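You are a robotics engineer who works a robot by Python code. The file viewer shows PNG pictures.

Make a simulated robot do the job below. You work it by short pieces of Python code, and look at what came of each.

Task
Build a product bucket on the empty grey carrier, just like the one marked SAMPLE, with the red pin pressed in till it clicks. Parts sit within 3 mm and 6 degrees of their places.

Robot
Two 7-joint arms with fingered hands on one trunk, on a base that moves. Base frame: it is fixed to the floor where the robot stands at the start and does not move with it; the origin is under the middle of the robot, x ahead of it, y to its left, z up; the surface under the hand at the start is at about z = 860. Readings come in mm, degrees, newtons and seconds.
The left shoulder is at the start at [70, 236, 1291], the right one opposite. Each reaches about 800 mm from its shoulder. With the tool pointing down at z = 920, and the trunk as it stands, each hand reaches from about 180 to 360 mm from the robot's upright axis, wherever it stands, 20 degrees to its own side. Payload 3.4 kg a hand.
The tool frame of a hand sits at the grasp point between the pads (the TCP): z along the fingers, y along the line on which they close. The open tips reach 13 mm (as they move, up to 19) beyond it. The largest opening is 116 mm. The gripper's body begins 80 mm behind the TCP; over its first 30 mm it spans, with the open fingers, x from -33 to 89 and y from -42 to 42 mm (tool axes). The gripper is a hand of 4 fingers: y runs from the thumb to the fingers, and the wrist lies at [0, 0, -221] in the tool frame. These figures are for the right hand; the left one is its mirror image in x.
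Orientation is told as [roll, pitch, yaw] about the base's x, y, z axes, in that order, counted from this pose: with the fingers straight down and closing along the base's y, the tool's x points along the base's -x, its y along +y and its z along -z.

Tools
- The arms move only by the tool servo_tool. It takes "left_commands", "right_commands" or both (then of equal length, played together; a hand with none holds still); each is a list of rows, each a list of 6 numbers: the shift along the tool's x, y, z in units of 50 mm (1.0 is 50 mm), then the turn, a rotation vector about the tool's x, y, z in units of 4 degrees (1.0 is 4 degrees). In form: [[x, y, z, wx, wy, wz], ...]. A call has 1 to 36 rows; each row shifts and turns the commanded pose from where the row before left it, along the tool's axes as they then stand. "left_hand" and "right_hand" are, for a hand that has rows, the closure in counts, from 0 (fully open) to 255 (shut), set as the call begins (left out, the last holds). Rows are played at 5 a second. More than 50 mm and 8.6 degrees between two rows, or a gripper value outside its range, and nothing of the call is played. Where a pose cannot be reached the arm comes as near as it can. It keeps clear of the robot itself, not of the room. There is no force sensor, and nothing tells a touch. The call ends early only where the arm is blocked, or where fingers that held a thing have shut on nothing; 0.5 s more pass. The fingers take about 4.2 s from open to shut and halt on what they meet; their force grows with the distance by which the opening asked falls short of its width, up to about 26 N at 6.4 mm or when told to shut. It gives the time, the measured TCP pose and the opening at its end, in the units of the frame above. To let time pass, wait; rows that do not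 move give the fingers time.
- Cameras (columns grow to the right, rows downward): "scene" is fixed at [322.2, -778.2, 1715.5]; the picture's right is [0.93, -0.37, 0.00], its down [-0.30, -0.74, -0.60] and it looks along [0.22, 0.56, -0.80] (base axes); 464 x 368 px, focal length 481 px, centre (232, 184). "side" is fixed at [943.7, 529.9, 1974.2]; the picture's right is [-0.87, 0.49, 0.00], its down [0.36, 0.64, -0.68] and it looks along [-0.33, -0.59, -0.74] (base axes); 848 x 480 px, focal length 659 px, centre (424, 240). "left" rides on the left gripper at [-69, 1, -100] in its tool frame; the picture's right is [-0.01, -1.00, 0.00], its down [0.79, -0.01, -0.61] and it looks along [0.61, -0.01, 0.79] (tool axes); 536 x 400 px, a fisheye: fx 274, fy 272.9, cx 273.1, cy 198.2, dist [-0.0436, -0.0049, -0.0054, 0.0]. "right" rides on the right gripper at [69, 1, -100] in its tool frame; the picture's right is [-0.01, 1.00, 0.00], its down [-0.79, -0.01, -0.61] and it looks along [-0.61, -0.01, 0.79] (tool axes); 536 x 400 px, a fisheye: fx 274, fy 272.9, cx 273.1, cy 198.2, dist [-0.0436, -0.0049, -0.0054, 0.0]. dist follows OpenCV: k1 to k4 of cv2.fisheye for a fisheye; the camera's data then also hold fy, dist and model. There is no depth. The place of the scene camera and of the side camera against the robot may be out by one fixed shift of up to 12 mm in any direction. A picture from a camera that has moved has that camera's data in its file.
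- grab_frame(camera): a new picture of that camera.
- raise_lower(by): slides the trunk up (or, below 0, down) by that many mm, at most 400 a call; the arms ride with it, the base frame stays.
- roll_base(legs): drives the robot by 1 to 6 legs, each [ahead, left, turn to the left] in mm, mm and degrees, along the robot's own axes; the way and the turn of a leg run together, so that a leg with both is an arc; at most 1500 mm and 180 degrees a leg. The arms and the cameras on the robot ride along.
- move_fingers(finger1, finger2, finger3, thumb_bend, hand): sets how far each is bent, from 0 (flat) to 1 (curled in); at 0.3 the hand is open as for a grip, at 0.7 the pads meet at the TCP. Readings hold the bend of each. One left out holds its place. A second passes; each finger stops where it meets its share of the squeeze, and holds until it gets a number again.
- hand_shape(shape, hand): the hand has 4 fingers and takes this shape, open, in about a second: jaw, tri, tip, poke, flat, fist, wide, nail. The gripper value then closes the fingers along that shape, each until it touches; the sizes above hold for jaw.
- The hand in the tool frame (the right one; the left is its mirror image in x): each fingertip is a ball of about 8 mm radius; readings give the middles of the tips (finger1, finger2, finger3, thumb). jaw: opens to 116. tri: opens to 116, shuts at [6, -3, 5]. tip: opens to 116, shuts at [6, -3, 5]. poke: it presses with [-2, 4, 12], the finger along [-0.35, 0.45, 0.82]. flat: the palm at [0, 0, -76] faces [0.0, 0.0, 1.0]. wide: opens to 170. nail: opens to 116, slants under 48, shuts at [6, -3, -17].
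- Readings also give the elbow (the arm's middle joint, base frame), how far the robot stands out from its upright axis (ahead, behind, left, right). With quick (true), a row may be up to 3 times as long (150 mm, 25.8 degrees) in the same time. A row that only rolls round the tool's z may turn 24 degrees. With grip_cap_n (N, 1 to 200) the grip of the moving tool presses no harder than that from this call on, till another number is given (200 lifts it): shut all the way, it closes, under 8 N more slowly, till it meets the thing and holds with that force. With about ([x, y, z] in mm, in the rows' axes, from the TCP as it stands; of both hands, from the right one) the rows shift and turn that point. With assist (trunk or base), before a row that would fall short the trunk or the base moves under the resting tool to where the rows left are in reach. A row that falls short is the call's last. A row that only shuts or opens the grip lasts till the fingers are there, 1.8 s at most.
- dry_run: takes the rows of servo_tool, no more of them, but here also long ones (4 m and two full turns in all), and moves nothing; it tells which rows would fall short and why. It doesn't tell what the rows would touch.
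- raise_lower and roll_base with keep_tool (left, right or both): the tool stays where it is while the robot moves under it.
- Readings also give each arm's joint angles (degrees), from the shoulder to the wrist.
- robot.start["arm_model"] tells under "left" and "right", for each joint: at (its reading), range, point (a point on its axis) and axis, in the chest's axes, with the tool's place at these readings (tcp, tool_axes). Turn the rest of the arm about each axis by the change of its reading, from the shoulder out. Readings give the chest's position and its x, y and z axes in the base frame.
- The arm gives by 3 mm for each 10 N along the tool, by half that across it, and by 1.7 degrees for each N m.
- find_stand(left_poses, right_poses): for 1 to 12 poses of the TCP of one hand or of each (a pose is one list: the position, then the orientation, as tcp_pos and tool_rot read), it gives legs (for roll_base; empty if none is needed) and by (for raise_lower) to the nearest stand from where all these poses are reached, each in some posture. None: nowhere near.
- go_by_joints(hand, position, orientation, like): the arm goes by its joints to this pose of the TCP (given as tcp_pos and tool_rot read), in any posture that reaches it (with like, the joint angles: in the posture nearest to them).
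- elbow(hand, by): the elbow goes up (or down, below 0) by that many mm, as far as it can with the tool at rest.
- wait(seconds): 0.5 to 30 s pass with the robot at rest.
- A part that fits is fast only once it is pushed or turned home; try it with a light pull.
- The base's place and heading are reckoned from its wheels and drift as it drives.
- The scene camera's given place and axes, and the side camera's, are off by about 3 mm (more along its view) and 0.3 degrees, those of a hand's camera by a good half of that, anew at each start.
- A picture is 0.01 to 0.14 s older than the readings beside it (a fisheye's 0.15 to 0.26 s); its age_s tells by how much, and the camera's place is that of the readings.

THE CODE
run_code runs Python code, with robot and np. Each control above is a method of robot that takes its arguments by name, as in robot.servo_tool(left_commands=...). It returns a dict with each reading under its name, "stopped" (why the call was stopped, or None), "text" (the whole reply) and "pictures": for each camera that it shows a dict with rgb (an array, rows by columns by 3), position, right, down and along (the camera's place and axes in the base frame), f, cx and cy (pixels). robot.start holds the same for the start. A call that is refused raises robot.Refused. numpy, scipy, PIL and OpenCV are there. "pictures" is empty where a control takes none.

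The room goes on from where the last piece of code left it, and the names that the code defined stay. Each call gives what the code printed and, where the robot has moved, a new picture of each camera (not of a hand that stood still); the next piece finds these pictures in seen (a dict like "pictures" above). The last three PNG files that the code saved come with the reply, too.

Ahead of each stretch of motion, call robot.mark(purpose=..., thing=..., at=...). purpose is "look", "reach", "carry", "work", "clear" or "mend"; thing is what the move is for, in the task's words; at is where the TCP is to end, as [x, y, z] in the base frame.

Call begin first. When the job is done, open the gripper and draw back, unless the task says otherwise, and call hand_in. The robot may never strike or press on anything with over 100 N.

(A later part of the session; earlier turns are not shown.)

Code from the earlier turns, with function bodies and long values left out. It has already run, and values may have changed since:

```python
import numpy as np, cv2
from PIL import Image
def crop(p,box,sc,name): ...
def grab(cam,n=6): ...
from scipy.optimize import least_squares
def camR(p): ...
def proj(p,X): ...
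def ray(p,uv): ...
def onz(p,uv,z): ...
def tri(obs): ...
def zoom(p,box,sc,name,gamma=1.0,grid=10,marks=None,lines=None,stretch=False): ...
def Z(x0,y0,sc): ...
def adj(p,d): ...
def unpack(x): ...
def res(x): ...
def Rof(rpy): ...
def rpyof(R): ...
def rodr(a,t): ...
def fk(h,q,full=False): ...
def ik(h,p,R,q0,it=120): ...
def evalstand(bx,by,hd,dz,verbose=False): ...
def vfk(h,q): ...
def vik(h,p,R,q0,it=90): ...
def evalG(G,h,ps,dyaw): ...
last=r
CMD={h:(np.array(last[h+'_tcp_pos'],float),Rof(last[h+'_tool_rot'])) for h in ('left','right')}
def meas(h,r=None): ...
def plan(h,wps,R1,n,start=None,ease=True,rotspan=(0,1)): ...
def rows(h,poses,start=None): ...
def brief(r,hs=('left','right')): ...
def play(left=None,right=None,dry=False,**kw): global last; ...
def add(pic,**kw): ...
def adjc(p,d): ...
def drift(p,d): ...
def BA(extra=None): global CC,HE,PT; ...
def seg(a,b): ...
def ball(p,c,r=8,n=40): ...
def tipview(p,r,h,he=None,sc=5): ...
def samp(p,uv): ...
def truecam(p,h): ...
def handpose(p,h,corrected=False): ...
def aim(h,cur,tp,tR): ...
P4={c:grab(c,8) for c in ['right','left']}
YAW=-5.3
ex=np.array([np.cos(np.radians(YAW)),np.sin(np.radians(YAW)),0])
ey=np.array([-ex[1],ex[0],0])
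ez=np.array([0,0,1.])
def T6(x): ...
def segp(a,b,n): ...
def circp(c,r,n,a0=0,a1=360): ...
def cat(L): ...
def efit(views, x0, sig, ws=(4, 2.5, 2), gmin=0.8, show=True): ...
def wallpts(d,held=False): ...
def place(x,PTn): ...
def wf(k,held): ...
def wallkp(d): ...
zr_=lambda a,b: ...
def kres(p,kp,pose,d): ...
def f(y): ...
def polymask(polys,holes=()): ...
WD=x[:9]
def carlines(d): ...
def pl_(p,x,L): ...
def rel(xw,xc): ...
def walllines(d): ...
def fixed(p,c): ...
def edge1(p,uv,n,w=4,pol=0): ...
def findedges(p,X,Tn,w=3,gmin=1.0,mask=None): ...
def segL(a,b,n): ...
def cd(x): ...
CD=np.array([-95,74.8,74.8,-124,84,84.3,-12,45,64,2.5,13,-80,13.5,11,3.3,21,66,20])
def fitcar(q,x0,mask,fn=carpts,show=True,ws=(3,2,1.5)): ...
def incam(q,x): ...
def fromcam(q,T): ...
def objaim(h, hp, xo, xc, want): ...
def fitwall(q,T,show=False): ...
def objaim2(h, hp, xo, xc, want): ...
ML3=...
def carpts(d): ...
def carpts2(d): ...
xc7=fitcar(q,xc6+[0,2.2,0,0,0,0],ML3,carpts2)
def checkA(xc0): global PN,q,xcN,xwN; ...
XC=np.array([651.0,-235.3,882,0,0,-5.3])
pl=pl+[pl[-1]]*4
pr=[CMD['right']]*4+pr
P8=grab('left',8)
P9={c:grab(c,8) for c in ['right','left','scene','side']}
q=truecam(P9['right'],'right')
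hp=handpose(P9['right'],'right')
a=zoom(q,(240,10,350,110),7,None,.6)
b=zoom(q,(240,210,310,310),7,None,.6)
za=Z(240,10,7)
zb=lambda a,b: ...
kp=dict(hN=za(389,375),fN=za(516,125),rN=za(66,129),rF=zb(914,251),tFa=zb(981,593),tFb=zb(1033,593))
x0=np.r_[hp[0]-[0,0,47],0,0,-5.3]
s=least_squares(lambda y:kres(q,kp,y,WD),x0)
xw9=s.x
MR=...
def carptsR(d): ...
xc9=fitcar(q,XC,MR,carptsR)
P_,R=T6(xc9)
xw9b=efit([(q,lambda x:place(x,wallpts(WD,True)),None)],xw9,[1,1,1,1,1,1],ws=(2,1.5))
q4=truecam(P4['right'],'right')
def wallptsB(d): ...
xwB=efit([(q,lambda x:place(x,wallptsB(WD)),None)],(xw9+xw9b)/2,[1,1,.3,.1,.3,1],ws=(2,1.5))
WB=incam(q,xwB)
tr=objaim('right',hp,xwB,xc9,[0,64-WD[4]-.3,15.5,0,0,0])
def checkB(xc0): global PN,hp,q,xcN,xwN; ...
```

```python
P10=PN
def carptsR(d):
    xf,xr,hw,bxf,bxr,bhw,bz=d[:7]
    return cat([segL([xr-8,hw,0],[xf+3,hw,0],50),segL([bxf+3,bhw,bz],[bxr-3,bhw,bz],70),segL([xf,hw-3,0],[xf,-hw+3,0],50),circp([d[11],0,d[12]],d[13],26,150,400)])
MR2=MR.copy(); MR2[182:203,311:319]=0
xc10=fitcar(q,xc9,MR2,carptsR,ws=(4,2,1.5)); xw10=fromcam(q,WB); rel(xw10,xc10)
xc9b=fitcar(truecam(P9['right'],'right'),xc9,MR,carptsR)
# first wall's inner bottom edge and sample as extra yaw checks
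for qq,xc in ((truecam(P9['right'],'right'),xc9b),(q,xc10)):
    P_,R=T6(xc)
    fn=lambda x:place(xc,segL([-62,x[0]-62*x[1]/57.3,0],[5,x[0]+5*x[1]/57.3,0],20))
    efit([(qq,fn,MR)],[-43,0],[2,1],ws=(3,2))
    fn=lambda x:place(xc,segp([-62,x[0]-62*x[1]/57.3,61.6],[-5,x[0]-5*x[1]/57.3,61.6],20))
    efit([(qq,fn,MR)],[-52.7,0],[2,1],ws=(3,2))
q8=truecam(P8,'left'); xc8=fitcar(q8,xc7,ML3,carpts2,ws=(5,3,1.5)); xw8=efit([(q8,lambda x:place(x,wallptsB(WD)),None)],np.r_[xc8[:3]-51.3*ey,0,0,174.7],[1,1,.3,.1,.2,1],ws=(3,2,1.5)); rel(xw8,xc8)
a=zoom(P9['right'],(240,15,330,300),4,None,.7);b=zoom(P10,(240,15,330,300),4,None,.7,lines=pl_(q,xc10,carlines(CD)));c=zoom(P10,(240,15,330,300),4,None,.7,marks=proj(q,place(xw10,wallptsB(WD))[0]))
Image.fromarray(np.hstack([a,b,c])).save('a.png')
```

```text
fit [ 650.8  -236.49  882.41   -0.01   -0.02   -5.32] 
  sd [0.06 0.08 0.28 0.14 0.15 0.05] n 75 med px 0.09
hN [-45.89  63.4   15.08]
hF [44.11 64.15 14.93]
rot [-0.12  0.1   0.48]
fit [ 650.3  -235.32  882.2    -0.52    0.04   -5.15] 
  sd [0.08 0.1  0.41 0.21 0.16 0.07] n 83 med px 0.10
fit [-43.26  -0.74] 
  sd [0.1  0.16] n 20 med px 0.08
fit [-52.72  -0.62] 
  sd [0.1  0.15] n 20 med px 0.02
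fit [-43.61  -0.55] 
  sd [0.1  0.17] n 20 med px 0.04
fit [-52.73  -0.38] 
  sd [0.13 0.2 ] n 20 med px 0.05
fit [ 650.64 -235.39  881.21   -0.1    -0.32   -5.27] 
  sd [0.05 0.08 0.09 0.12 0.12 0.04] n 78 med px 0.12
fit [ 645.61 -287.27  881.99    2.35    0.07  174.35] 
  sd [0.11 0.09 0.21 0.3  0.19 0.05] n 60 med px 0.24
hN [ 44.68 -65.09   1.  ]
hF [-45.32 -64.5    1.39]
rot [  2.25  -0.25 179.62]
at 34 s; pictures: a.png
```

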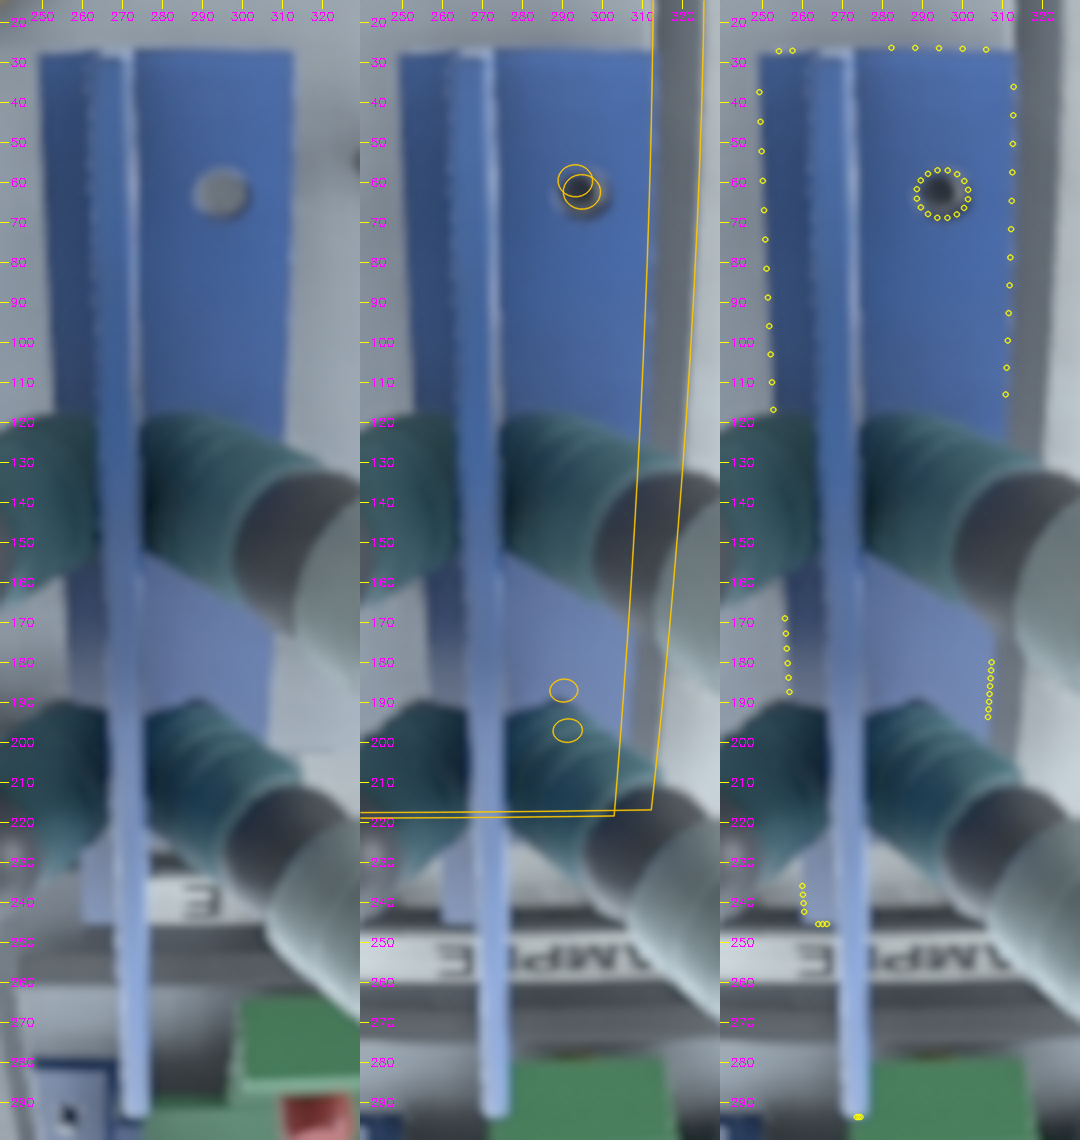

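```python
CD[8]=63.8
def checkB(xc0):
    global q,xcN,xwN,PN,hp
    PN=grab('right',8); q=truecam(PN,'right'); hp=handpose(PN,'right'); print(hp[0],rpyof(hp[1]))
    xcN=fitcar(q,xc0,MR2,carptsR,ws=(5,3,1.5)); xwN=fromcam(q,WB); rel(xwN,xcN)
    hb=[np.vstack([circp([-45,WD[4],zz],3.3,24)[0]]*2)[:25] for zz in (0,WD[3])]
    a=zoom(q,(278,46,312,80),14,None,1,stretch=True);b=zoom(q,(278,46,312,80),14,None,1,stretch=True,lines=pl_(q,xcN,carlines(CD))[6:7]+pl_(q,xwN,hb[:1]))
    Image.fromarray(np.hstack([a,b])).save('b.png')
    zoom(q,(60,0,345,320),3,'a.png',.7,lines=pl_(q,xcN,carlines(CD)),marks=proj(q,place(xwN,wallptsB(WD))[0]))
tr=objaim2('right',hp,xw10,xc10,[-.1,63.8-WD[4],13.8,0])
play(right=plan('right',[tr[0]],tr[1],2))
checkB(xc10)
```

```text
delta [ 0.68 -0.03 -1.23] -0.48
t 35.0 stopped None chest [138.3, -193.7, 1291.0]
right [655.7, -185.8, 941.5] [0.1, 0.3, -5.9] cmd [ 658.3 -187.2  940.3] [ 0.3  0.4 -6.2] w 0.0 q [64.4, -8.1, -70.7, 48.9, -123.4, 89.2, 143.4] elbow [430.2, -393.5, 1186.9]
   tips [[19.4, 6.3, 4.1], [-19.5, 6.5, 3.6], [-19.2, -6.5, 4.8], [19.0, -5.3, 4.9]] [0.71, 0.71, 0.71, 0.71]
[ 654.03 -184.41  942.38] [ 0.2   0.51 -5.81]
fit [ 651.65 -234.56  881.65   -0.05   -0.03   -5.32] 
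  sd [0.06 0.08 0.28 0.14 0.15 0.05] n 77 med px 0.08
hN [-46.12  62.94  14.76]
hF [43.88 62.98 14.52]
rot [-0.13  0.15  0.02]
at 35 s; pictures: scene, side, b.png, a.png
```

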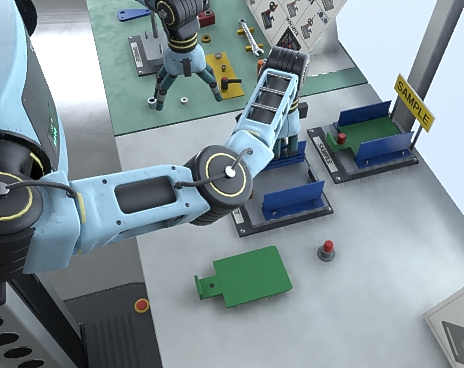

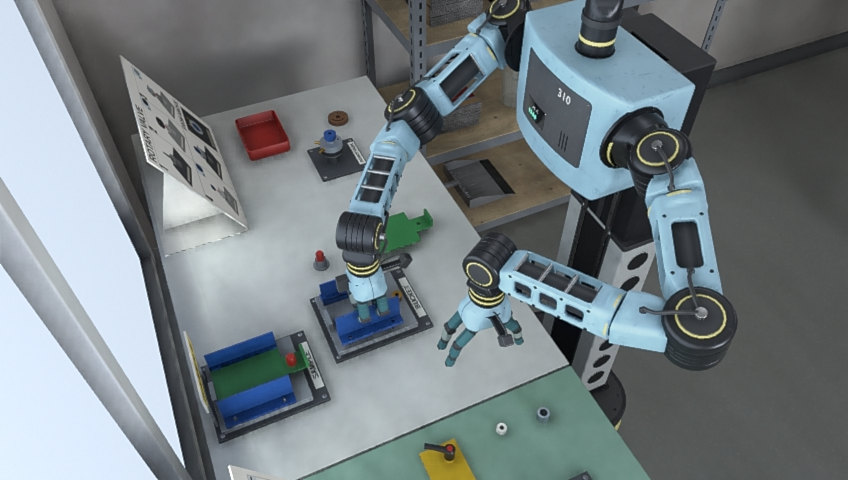

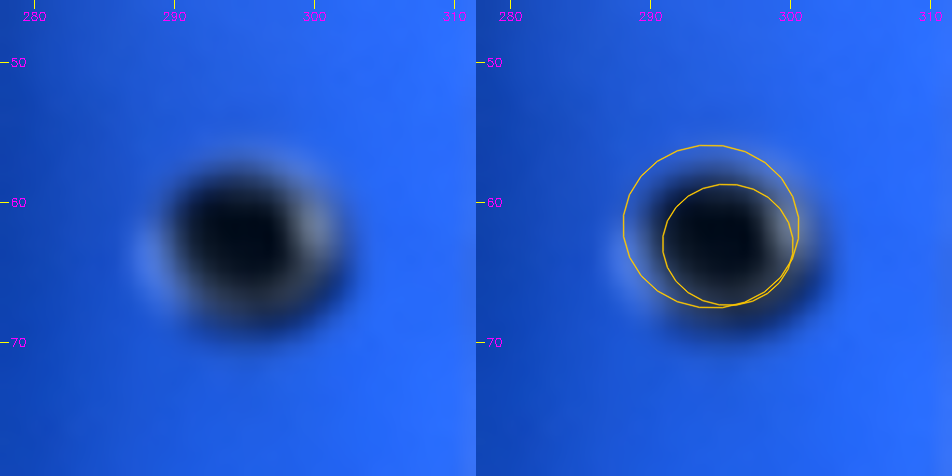

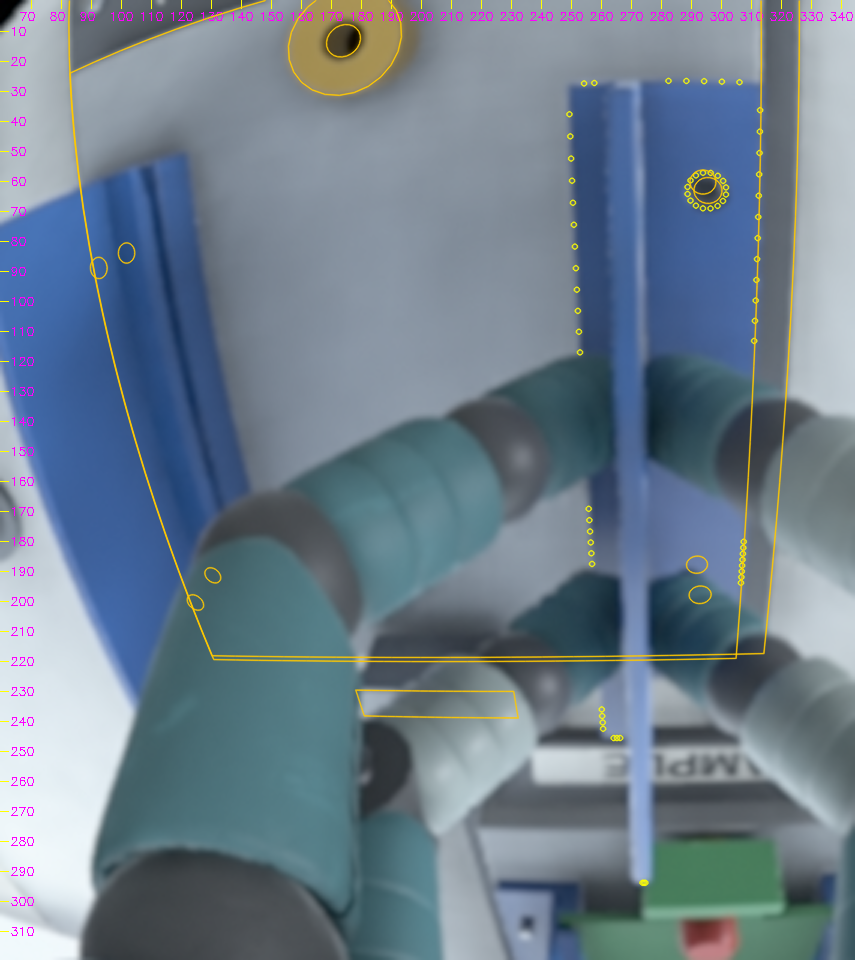

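```python
p0=CMD['right'][0]; d=.9*ex+.6*ey
play(right=plan('right',[p0+d-.5*ez,p0+d-5.2*ez],None,5))
checkB(xcN)
```

```text
t 36.2 stopped None chest [138.1, -193.6, 1291.0]
right [657.4, -185.1, 934.6] [0.1, 0.4, -5.9] cmd [ 659.2 -186.7  935.1] [ 0.3  0.4 -6.2] w 0.0 q [64.3, -9.0, -71.0, 47.0, -123.5, 88.3, 142.7] elbow [431.4, -390.3, 1182.3]
   tips [[19.4, 6.3, 4.1], [-19.0, 7.3, 4.1], [-19.2, -6.5, 4.8], [19.0, -5.3, 4.9]] [0.71, 0.71, 0.71, 0.71]
[ 655.77 -184.41  936.44] [ 0.16  0.54 -5.83]
fit [ 651.77 -235.21  879.85   -0.     -0.05   -5.28] 
  sd [0.06 0.08 0.29 0.14 0.16 0.05] n 72 med px 0.09
hN [-44.55  63.78  10.61]
hF [45.44 63.72 10.29]
rot [-0.21  0.21 -0.04]
at 36 s; pictures: scene, right, side, b.png, a.png
```

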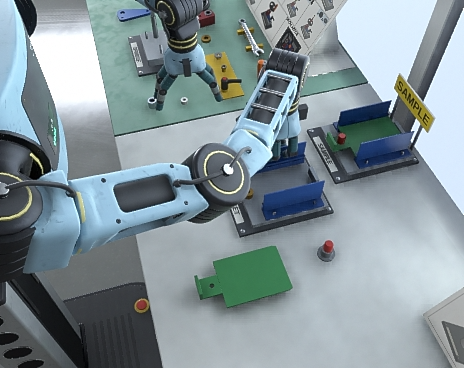

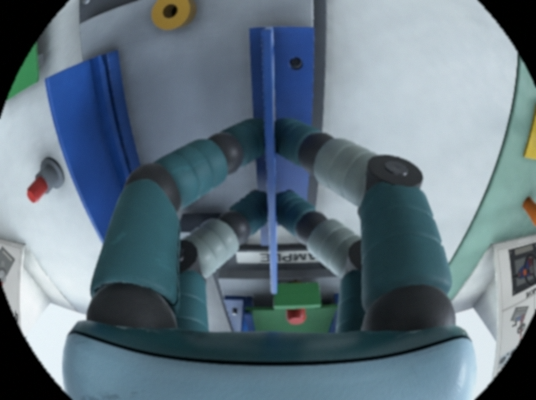

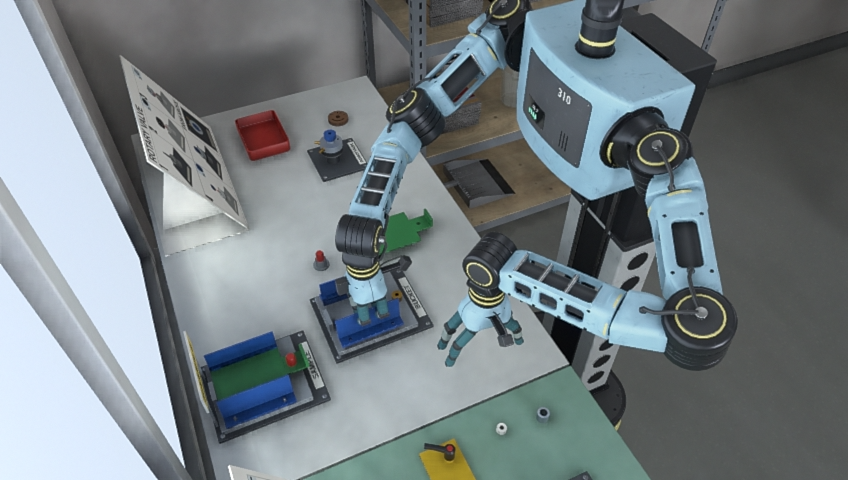

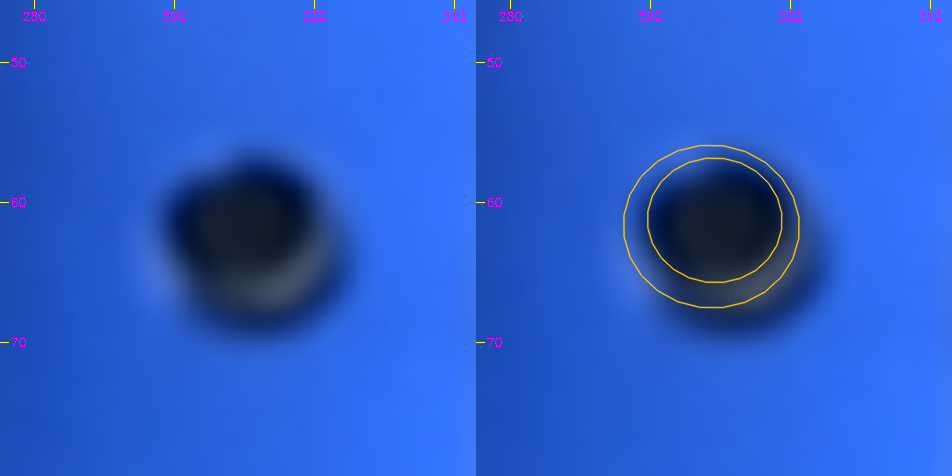

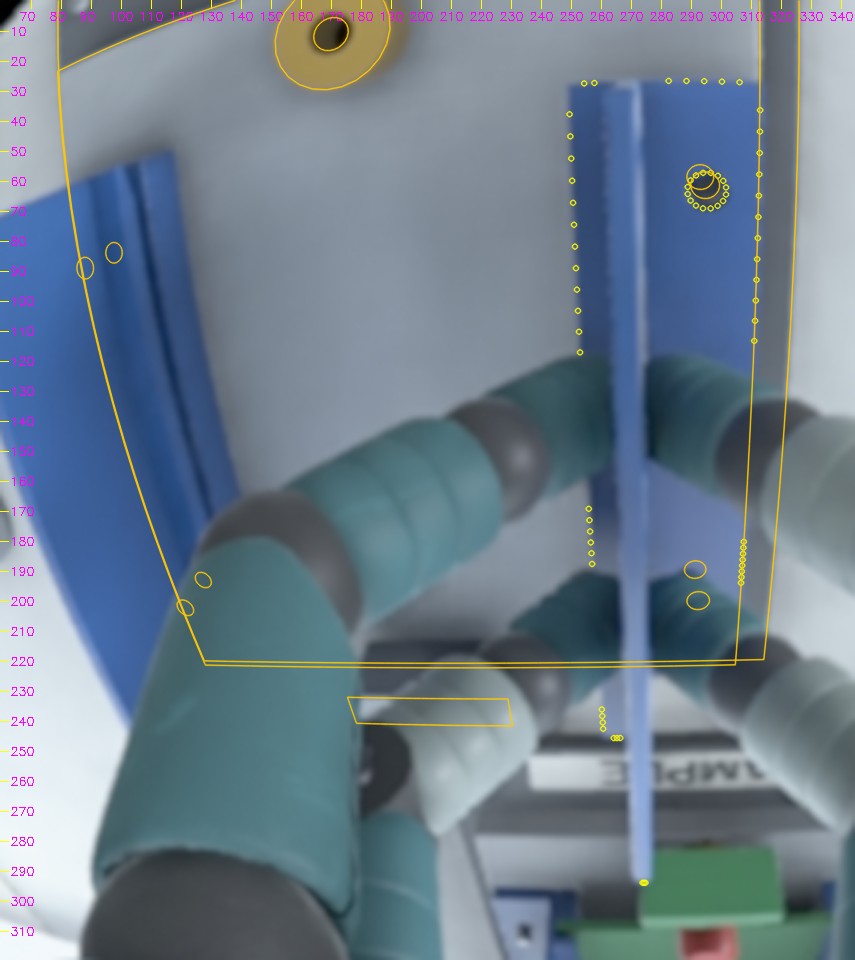

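```python
def topend(p):
    e,g=edge1(p,np.array([273.5,293.5]),np.array([0,1.]),8,-1); return e
print(topend(PN))
p0=CMD['right'][0]; d=-.4*ex-.1*ey
play(right=plan('right',[p0+d-.5*ez,p0+d-4*ez],None,3))
e0=topend(PN); checkB(xcN); e1=topend(PN); print(e0,e1)
hgt=(T6(xcN)[1].T@(xwN[:3]-xcN[:3]))[2]
if e1 is not None and abs(e1[1]-e0[1])<.7 and hgt<8:
    play(right=plan('right',[CMD['right'][0]-(hgt+.8)*ez],None,4)); checkB(xcN); print(topend(PN))
```

```text
[273.5  293.58]
t 37.4 stopped None chest [138.1, -193.9, 1291.0]
right [656.3, -184.1, 931.5] [0.4, 0.5, -6.2] cmd [ 658.8 -186.8  931.1] [ 0.3  0.4 -6.2] w 0.0 q [63.8, -8.8, -71.1, 46.9, -123.7, 87.6, 142.9] elbow [431.2, -391.5, 1180.7]
   tips [[19.4, 6.3, 4.1], [-19.0, 7.3, 4.1], [-19.2, -6.5, 4.8], [19.0, -5.3, 4.9]] [0.71, 0.71, 0.71, 0.71]
[ 655.89 -184.52  932.87] [ 0.5   0.43 -6.17]
fit [ 652.27 -235.37  881.26   -0.01   -0.01   -5.22] 
  sd [0.06 0.08 0.27 0.14 0.15 0.06] n 72 med px 0.10
hN [-44.71  64.37   5.59]
hF [45.29 63.69  5.51]
rot [ 0.15  0.05 -0.43]
[273.5  293.58] [273.5  293.77]
t 38.6 stopped None chest [136.9, -194.7, 1292.3]
right [656.8, -184.4, 925.7] [0.2, 0.2, -6.2] cmd [ 658.8 -186.8  924.8] [ 0.3  0.4 -6.2] w 0.0 q [63.5, -9.1, -71.4, 46.2, -123.9, 86.9, 142.6] elbow [428.0, -391.3, 1181.3]
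   tips [[19.4, 6.3, 4.1], [-19.0, 6.0, 4.2], [-19.2, -6.5, 4.8], [19.0, -5.3, 4.9]] [0.71, 0.71, 0.71, 0.71]
[ 655.5  -183.88  928.23] [ 0.4   0.29 -6.14]
fit [ 652.11 -234.19  881.35   -0.01   -0.02   -5.16] 
  sd [0.06 0.1  0.26 0.14 0.15 0.08] n 65 med px 0.08
hN [-44.71  63.75   0.73]
hF [45.29 63.01  0.85]
rot [ 0.04 -0.08 -0.47]
[273.5  293.84]
at 39 s; pictures: scene, right, side, b.png, a.png
```

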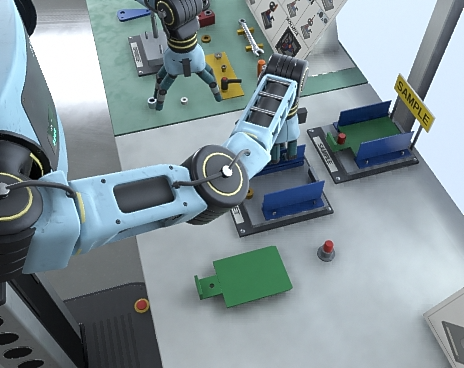

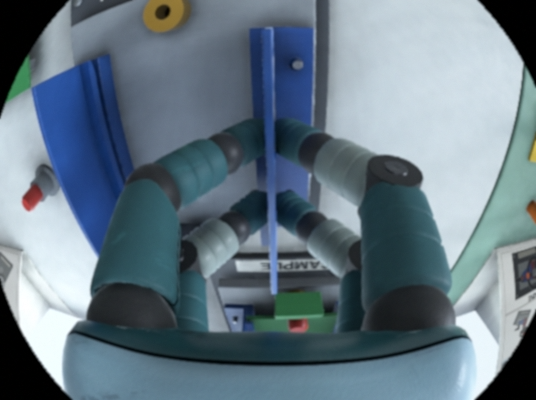

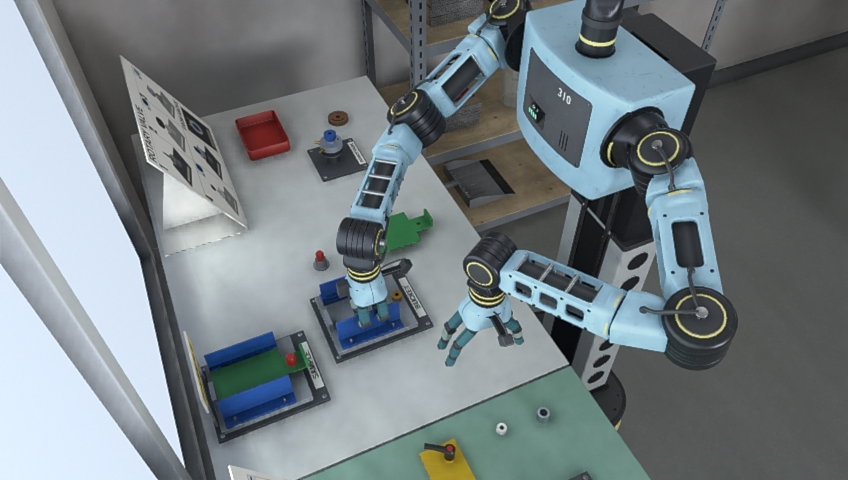

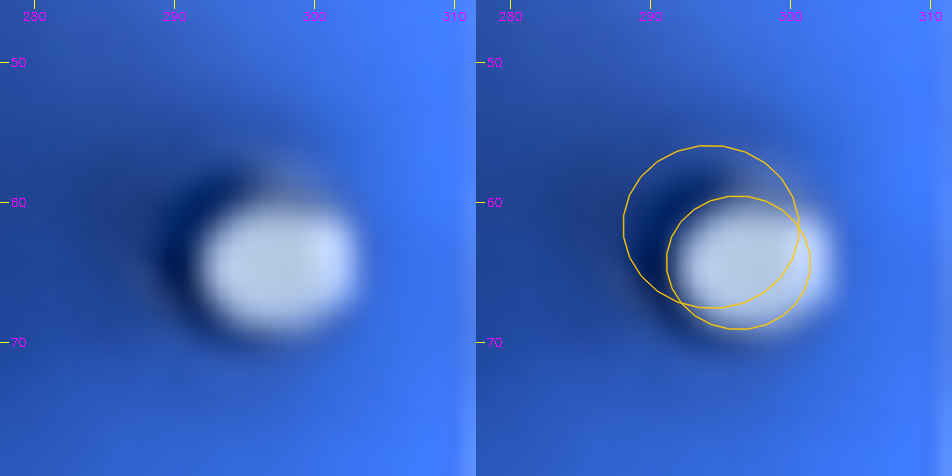

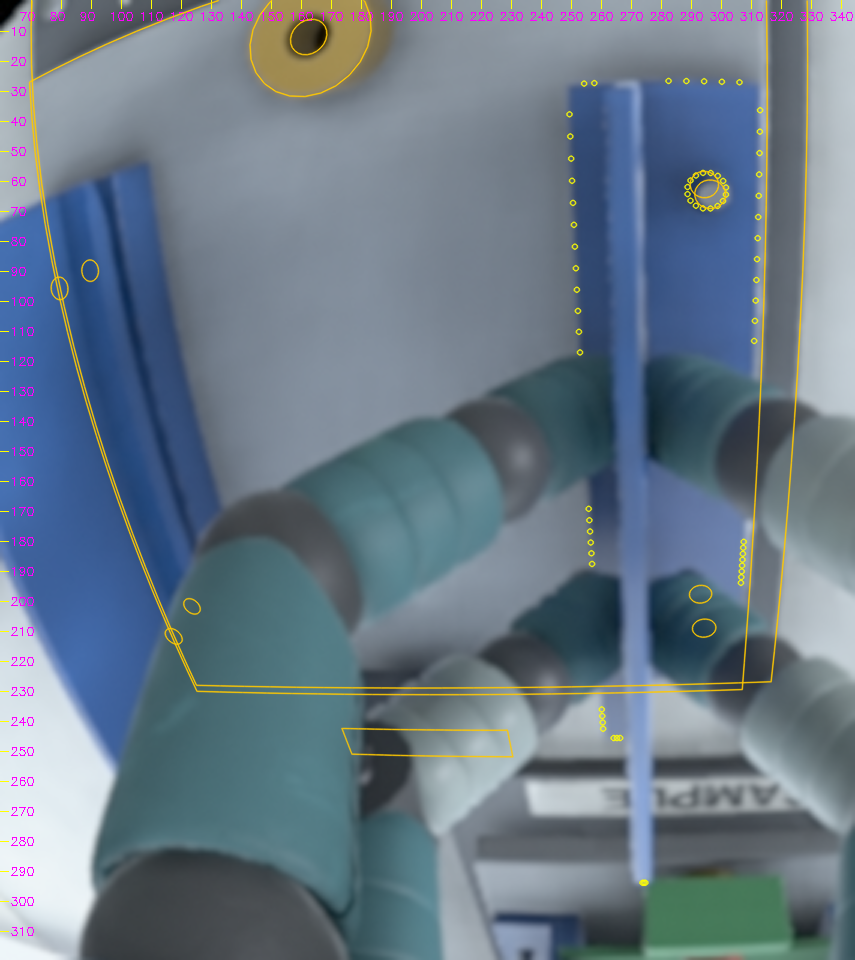

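```python
robot.mark(purpose="clear",thing="second blue side wall",at=[657,-186,975])
play(right=plan('right',[CMD['right'][0]+2.5*ez],None,3),right_hand=205)
P11=grab('right',8)
p0=CMD['right'][0]; OFF=np.array([2.0,-1.5,-1.2])
tg=np.array([468.3,-398.4,912])+OFF
pr=plan('right',[p0+[0,0,32],p0+[-10,-14,58],[560,-310,985],tg+[12,12,36],tg],[0,0,YAW],18)
r=play(right=pr,dry=True)
if 'every row is in reach' in r['text']:
    robot.mark(purpose="reach",thing="green bottom plate",at=[470,-400,882])
    play(right=pr,right_hand=0)
    P12={c:grab(c,8) for c in ['right','left','scene','side']}
    q=truecam(P12['right'],'right'); hp=handpose(P12['right'],'right'); print(hp[0],rpyof(hp[1]))
    zoom(P11,(230,10,340,300),4,'a.png',.7)
    zoom(P12['side'],(300,255,440,370),7,'b.png',.7)
```

```text
t 40.5 stopped None chest [136.8, -194.4, 1291.8]
right [656.4, -185.0, 927.1] [0.3, 0.4, -6.2] cmd [ 658.8 -186.8  927.3] [ 0.3  0.4 -6.2] w 24.8 q [63.5, -8.8, -71.3, 46.6, -123.7, 87.1, 142.7] elbow [430.1, -389.0, 1181.3]
   tips [[18.6, 20.1, 3.8], [-18.8, 20.0, 4.2], [-18.8, -18.9, 4.3], [18.8, -19.6, 4.3]] [0.62, 0.62, 0.62, 0.62]
every row is in reach
right fingertips at the last pose, as now bent (base frame): [[452.0, -376.0, 907.0], [489.0, -380.0, 907.0], [486.0, -419.0, 907.0], [448.0, -416.0, 907.0]]
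{'right_commands': (np.float64(31.2), np.float64(0.1))}
t 45.3 stopped None chest [137.0, -195.1, 1291.4]
right [466.2, -396.6, 910.9] [0.3, -0.1, -5.2] cmd [ 470.3 -399.9  910.8] [ 0.   0.  -5.3] w 115.0 q [38.2, 51.8, -66.2, 122.9, -125.5, 89.7, 154.4] elbow [287.3, -646.9, 1149.6]
   tips [[18.6, 67.2, 3.9], [-18.7, 66.2, 4.1], [-19.3, -66.7, 4.5], [18.9, -66.4, 3.7]] [0.29, 0.3, 0.3, 0.31]
[ 465.53 -396.35  912.19] [ 0.29 -0.02 -5.13]
at 45 s; pictures: scene, right, side, a.png, b.png
```

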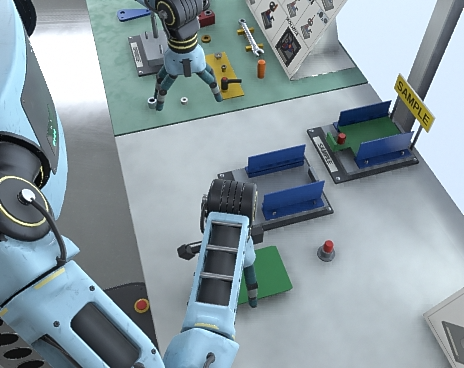

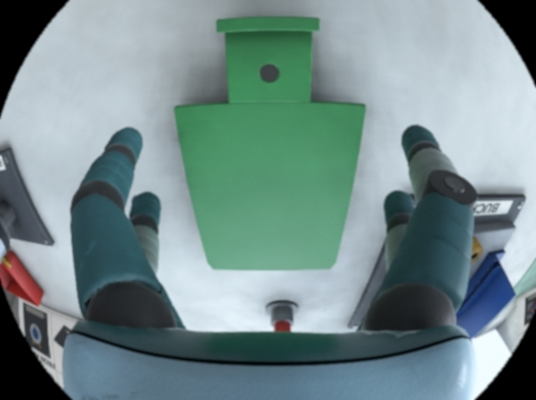

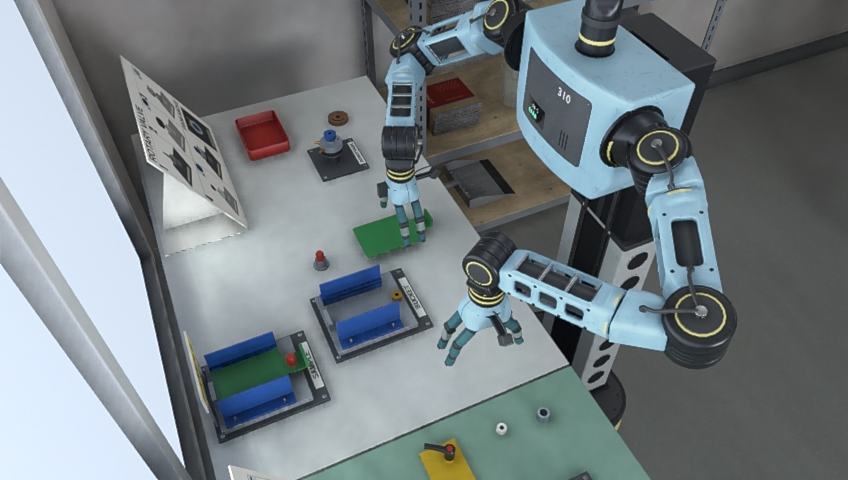

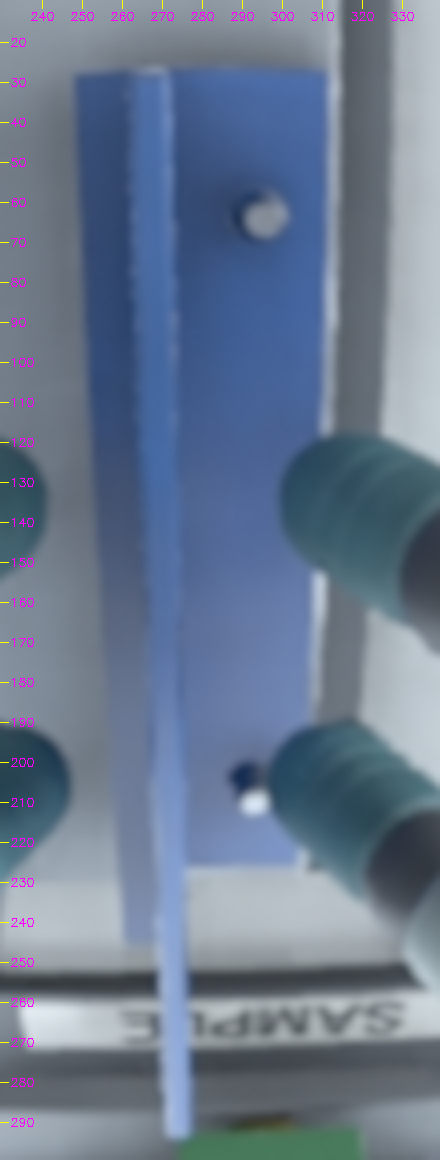

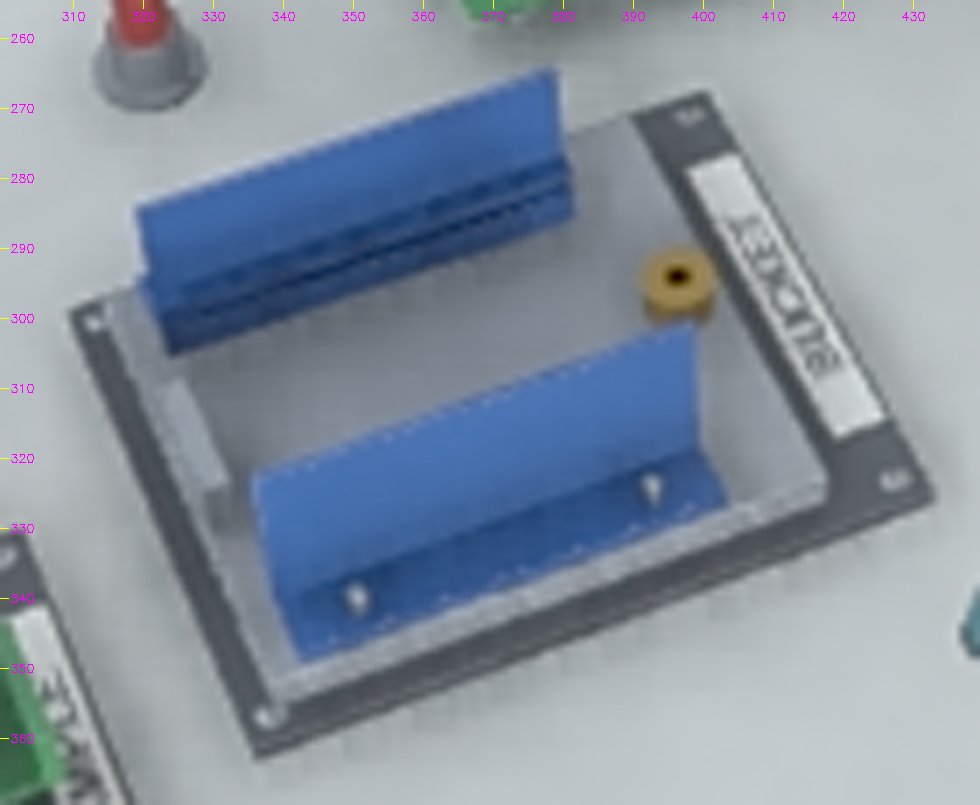

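```python
PD=np.array([130,49,20,-15,4.2,-43,-37,21.5,3.])
def platepts(d,near=True):
    l,w,tw,hx,hr,t0,t1,th,tk=d
    L=[segp([3,w,0],[l-12,w,0],24),segp([3,-w,0],[l-12,-w,0],24),segp([l,-w+5,0],[l,w-5,0],20),segp([t0,-tw+2,th],[t0,tw-2,th],8),segp([t0+1,tw,th],[t1-1,tw,th],3),segp([t0+1,-tw,th],[t1-1,-tw,th],3),
       segp([-32,tw,0],[-3,tw,0],8),segp([-32,-tw,0],[-3,-tw,0],8),segp([0,tw+3,-tk],[0,w-3,-tk],6),segp([0,-tw-3,-tk],[0,-w+3,-tk],6),circp([hx,0,0],hr,16)]
    return cat(L)
def platelines(d):
    l,w,tw,hx,hr,t0,t1,th,tk=d
    c=np.array([[t1,tw,0],[0,tw,0],[0,w,0],[l-8,w,0],[l,w-2.5,0],[l,-w+2.5,0],[l-8,-w,0],[0,-w,0],[0,-tw,0],[t1,-tw,0]]); c2=np.array([[t0,tw,th],[t1,tw,th],[t1,-tw,th],[t0,-tw,th],[t0,tw,th]])
    f=lambda c:np.vstack([np.linspace(c[i],c[i+1],12) for i in range(len(c)-1)])
    return [f(c),f(c2),np.vstack([circp([hx,0,0],hr,24)[0]]*2)[:25]]
XP=np.array([440.4,-395.8,881.3,0,0,-5.3])
x=efit([(q,lambda x:place(x[:6],platepts(x[6:])),None)],np.r_[XP,PD],[2,2,1.5,.2,.2,1]+[.1,.5,.5,1,.5,1,.3,1,.01],ws=(5,3,2))
xp12=x[:6]; PD=x[6:]
zoom(q,(150,5,390,290),4,'a.png',.8,lines=pl_(q,xp12,platelines(PD)))
print('plate in tool',hp[1].T@(xp12[:3]-hp[0]))
zoom(q,(255,292,310,337),16,'b.png',.8)
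```

```text
fit [ 440.81 -395.01  881.02    0.      0.09   -5.32  129.99   49.4    19.94  -15.24    4.66  -43.69  -37.     19.7     3.  ] 
  sd [0.38 0.05 0.44 0.1  0.12 0.03 0.1  0.14 0.09 0.33 0.06 0.39 0.3  0.43 0.01] n 126 med px 0.11
plate in tool [24.75 -1.03 31.16]
at 45 s; pictures: a.png, b.png
```

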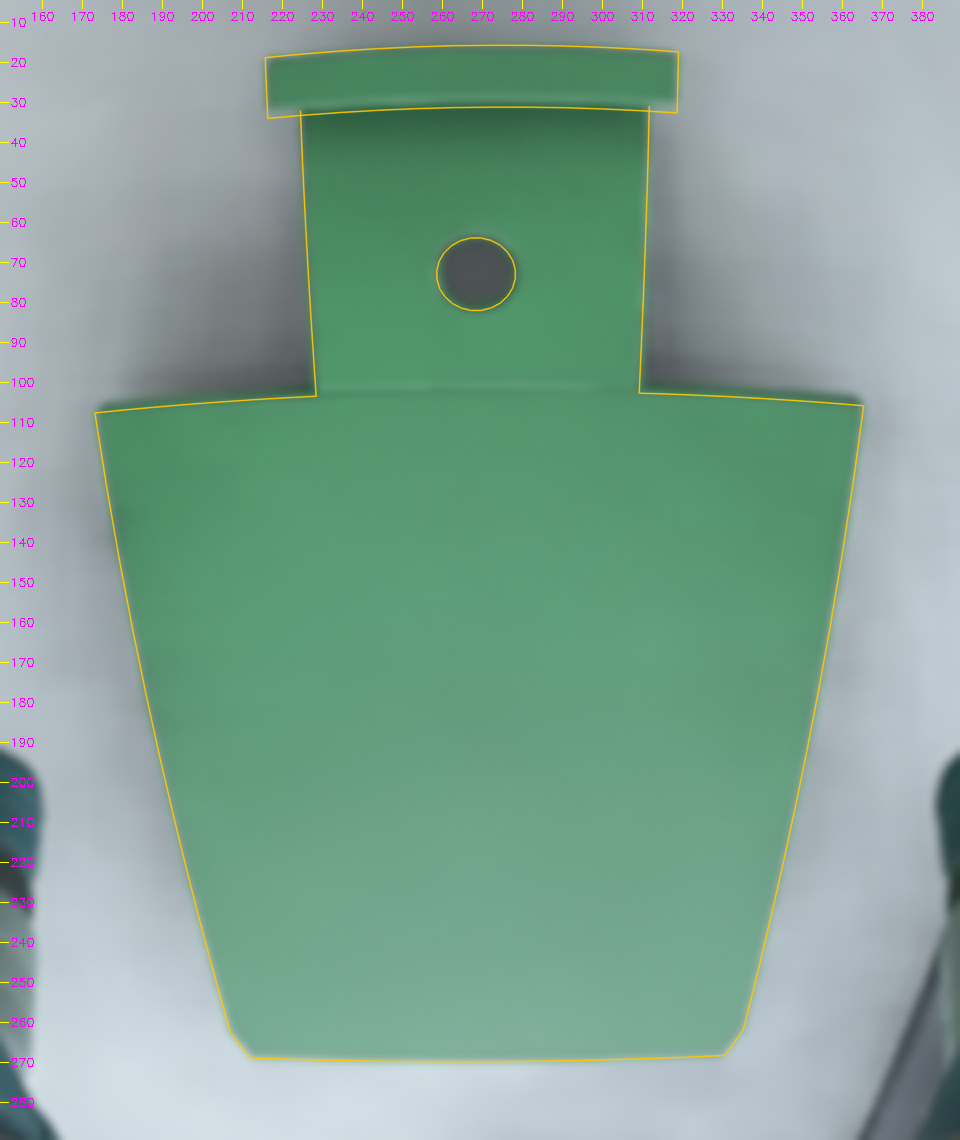

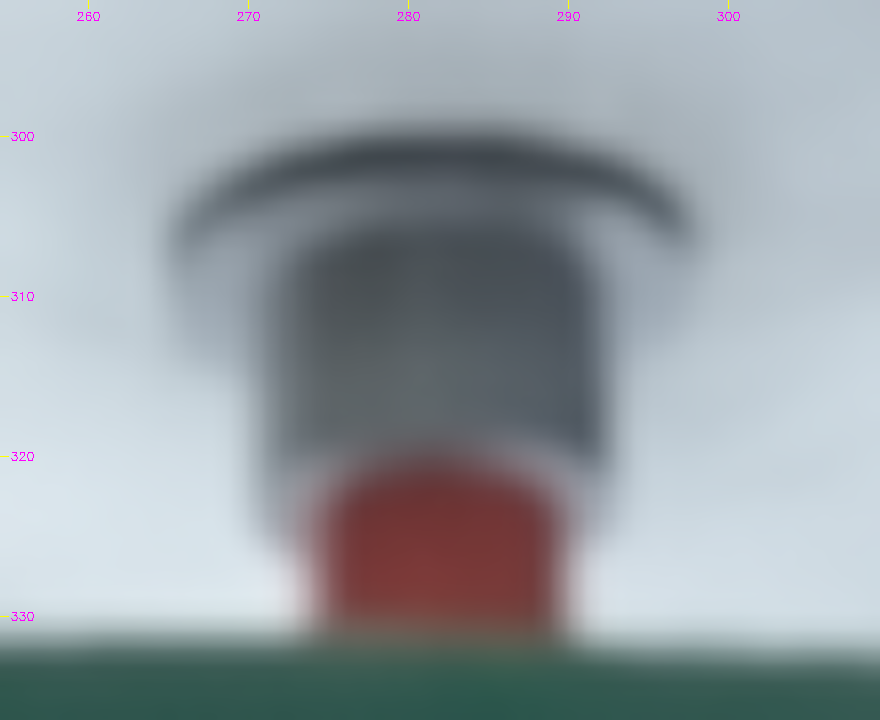

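```python
Pp,Rp=T6(xp12)
tr=aim('right',hp,Pp+Rp@np.array([28.5,0,1.0]),[0,0,xp12[5]]); print(tr[0]-CMD['right'][0])
play(right=plan('right',[tr[0]+[0,0,14],tr[0]],tr[1],5),right_hand=14)
P13=grab('right',8); q=truecam(P13,'right'); hp=handpose(P13,'right'); print(hp[0],rpyof(hp[1]))
xp13=efit([(q,lambda x:place(x,platepts(PD)),None)],xp12,[2,2,1.5,.3,.3,1],ws=(6,3,2))
print('plate in tool',hp[1].T@(xp13[:3]-hp[0]))
zoom(q,(100,0,440,330),3,'a.png',.8,lines=pl_(q,xp13,platelines(PD))+[ball(q,hp[0]+hp[1]@np.array(t),7.5) for t in last['right_fingertips']])
zoom(grab('left',8),(230,300,345,360),10,'c.png',.6)
```

```text
[  3.66  -1.3  -30.21]
t 46.6 stopped None chest [137.1, -195.1, 1291.4]
right [472.6, -397.7, 880.0] [-0.3, 0.2, -5.2] cmd [ 474.  -401.2  880.6] [-0.3  0.  -5.5] w 111.0 q [36.5, 49.9, -68.1, 118.0, -128.5, 86.6, 152.6] elbow [291.8, -641.8, 1144.3]
   tips [[18.9, 62.4, 5.1], [-18.1, 61.6, 5.1], [-18.9, -62.6, 6.2], [18.5, -63.2, 4.4]] [0.33, 0.32, 0.32, 0.32]
[ 470.46 -397.83  882.34] [-0.31  0.2  -5.12]
fit [ 440.98 -395.76  880.06   -0.02   -0.09   -5.33] 
  sd [0.05 0.02 0.07 0.09 0.04 0.03] n 113 med px 0.11
plate in tool [29.54 -0.55  2.38]
at 47 s; pictures: scene, right, side, a.png, c.png
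```

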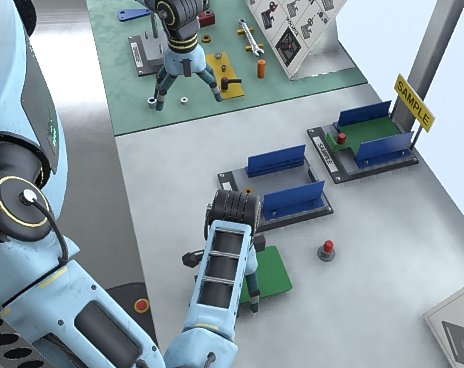

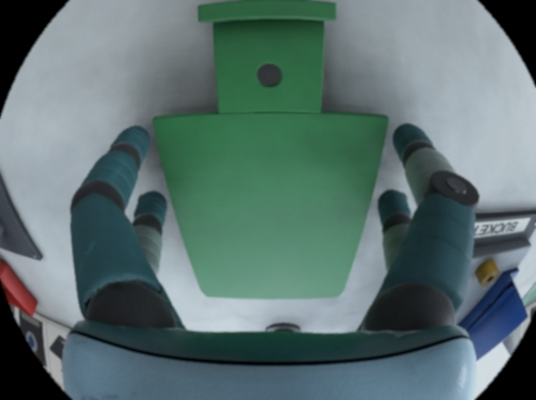

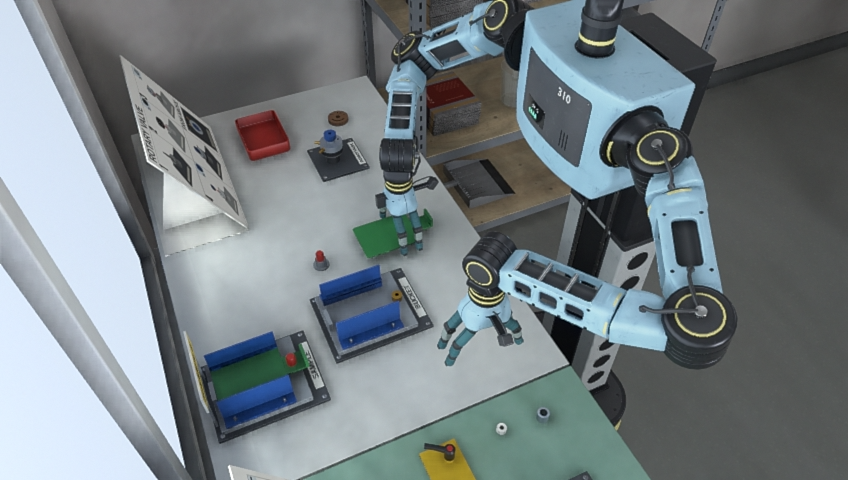

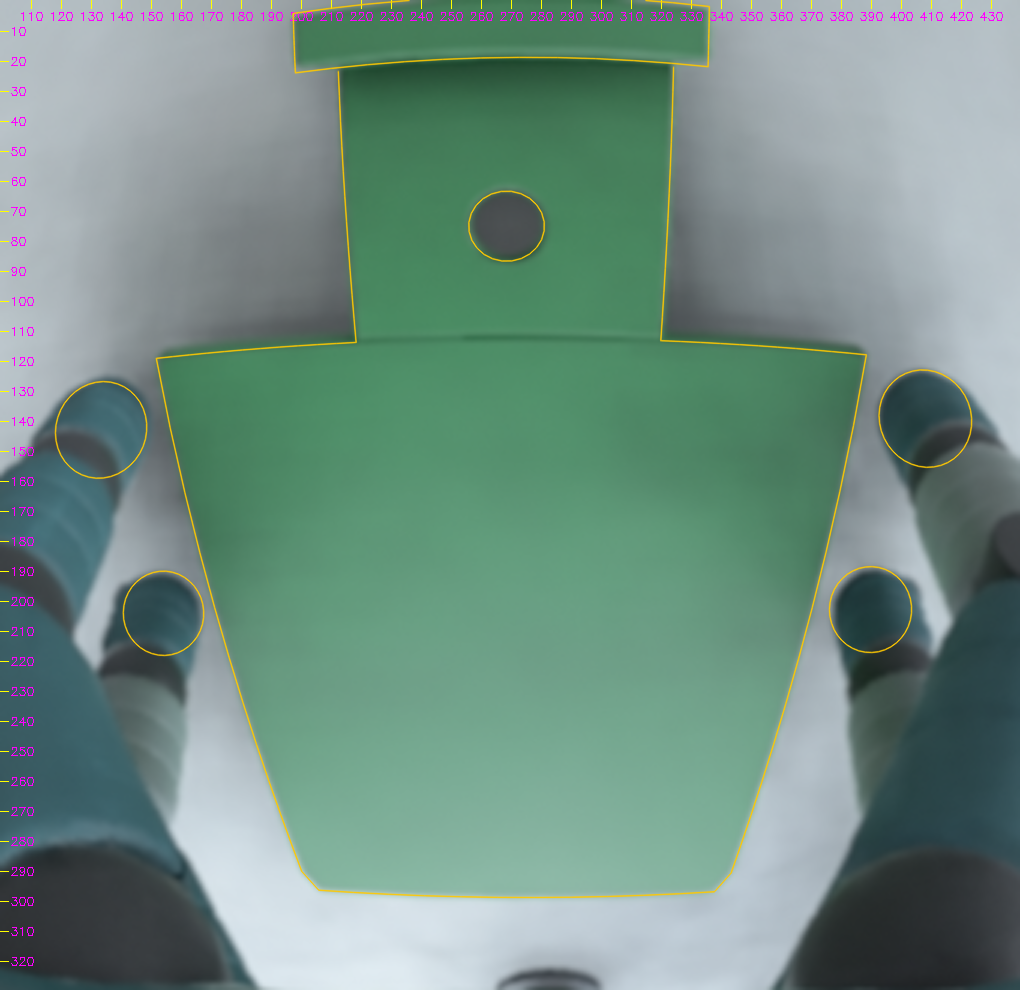

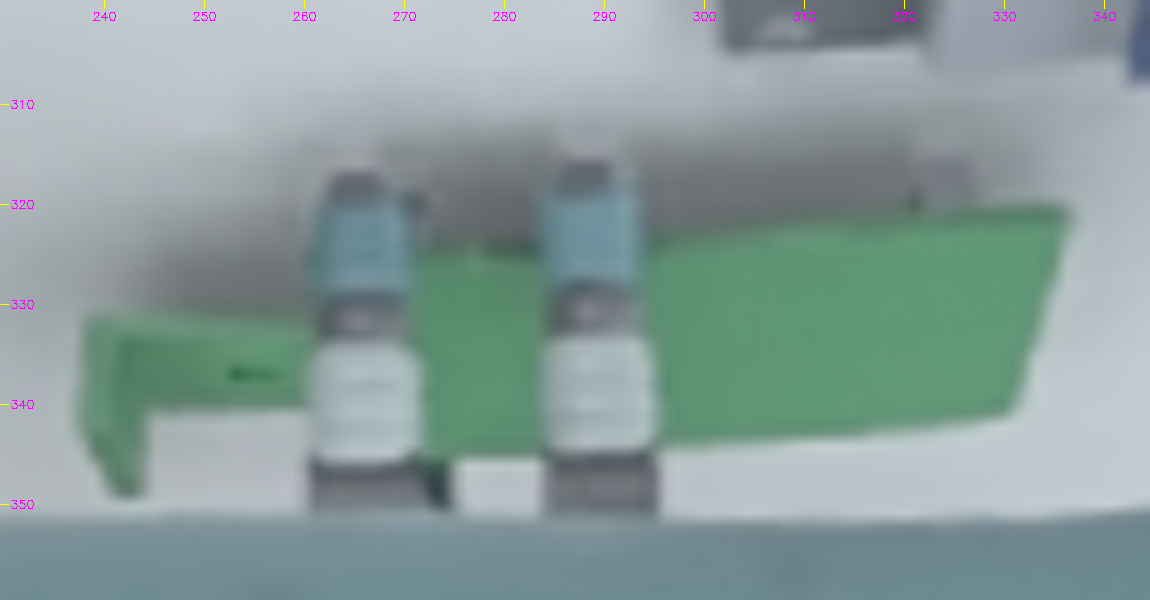

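```python
play(right=plan('right',[CMD['right'][0]+[-.5,-.4,-1.0]],None,1)*3,right_hand=66)
P14=grab('right',8); q=truecam(P14,'right'); hp=handpose(P14,'right'); print(hp[0],rpyof(hp[1]))
MP=polymask([[(172,122),(172,170),(190,186),(190,240),(176,280),(190,330),(60,330),(60,190),(130,122)],[(372,122),(372,170),(356,186),(356,240),(368,280),(356,330),(480,330),(480,170),(415,122)],[(60,328),(480,328),(480,400),(60,400)]])
xp14=efit([(q,lambda x:place(x,platepts(PD)),MP)],xp13,[2,2,1.5,1,1,1],ws=(6,3,2))
print('plate in tool',hp[1].T@(xp14[:3]-hp[0]))
zoom(q,(100,0,440,330),3,'a.png',.8,lines=pl_(q,xp14,platelines(PD)))
```

```text
t 47.5 stopped None chest [137.0, -194.9, 1291.4]
right [472.3, -398.0, 879.9] [-0.3, 0.1, -5.2] cmd [ 473.5 -401.6  879.6] [-0.3  0.  -5.5] w 98.6 q [36.4, 50.0, -68.1, 118.0, -128.6, 86.5, 152.6] elbow [291.8, -641.8, 1144.3]
   tips [[18.8, 53.8, 6.2], [-18.6, 53.9, 6.2], [-17.9, -54.7, 6.0], [19.4, -54.2, 6.6]] [0.38, 0.38, 0.38, 0.36]
[ 470.19 -398.12  882.13] [-0.28  0.12 -5.14]
fit [ 440.97 -395.53  881.92   -0.02   -0.04   -5.51] 
  sd [0.06 0.03 0.11 0.11 0.05 0.04] n 84 med px 0.15
plate in tool [29.33 -0.04  0.27]
at 48 s; pictures: scene, right, side, a.png
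```

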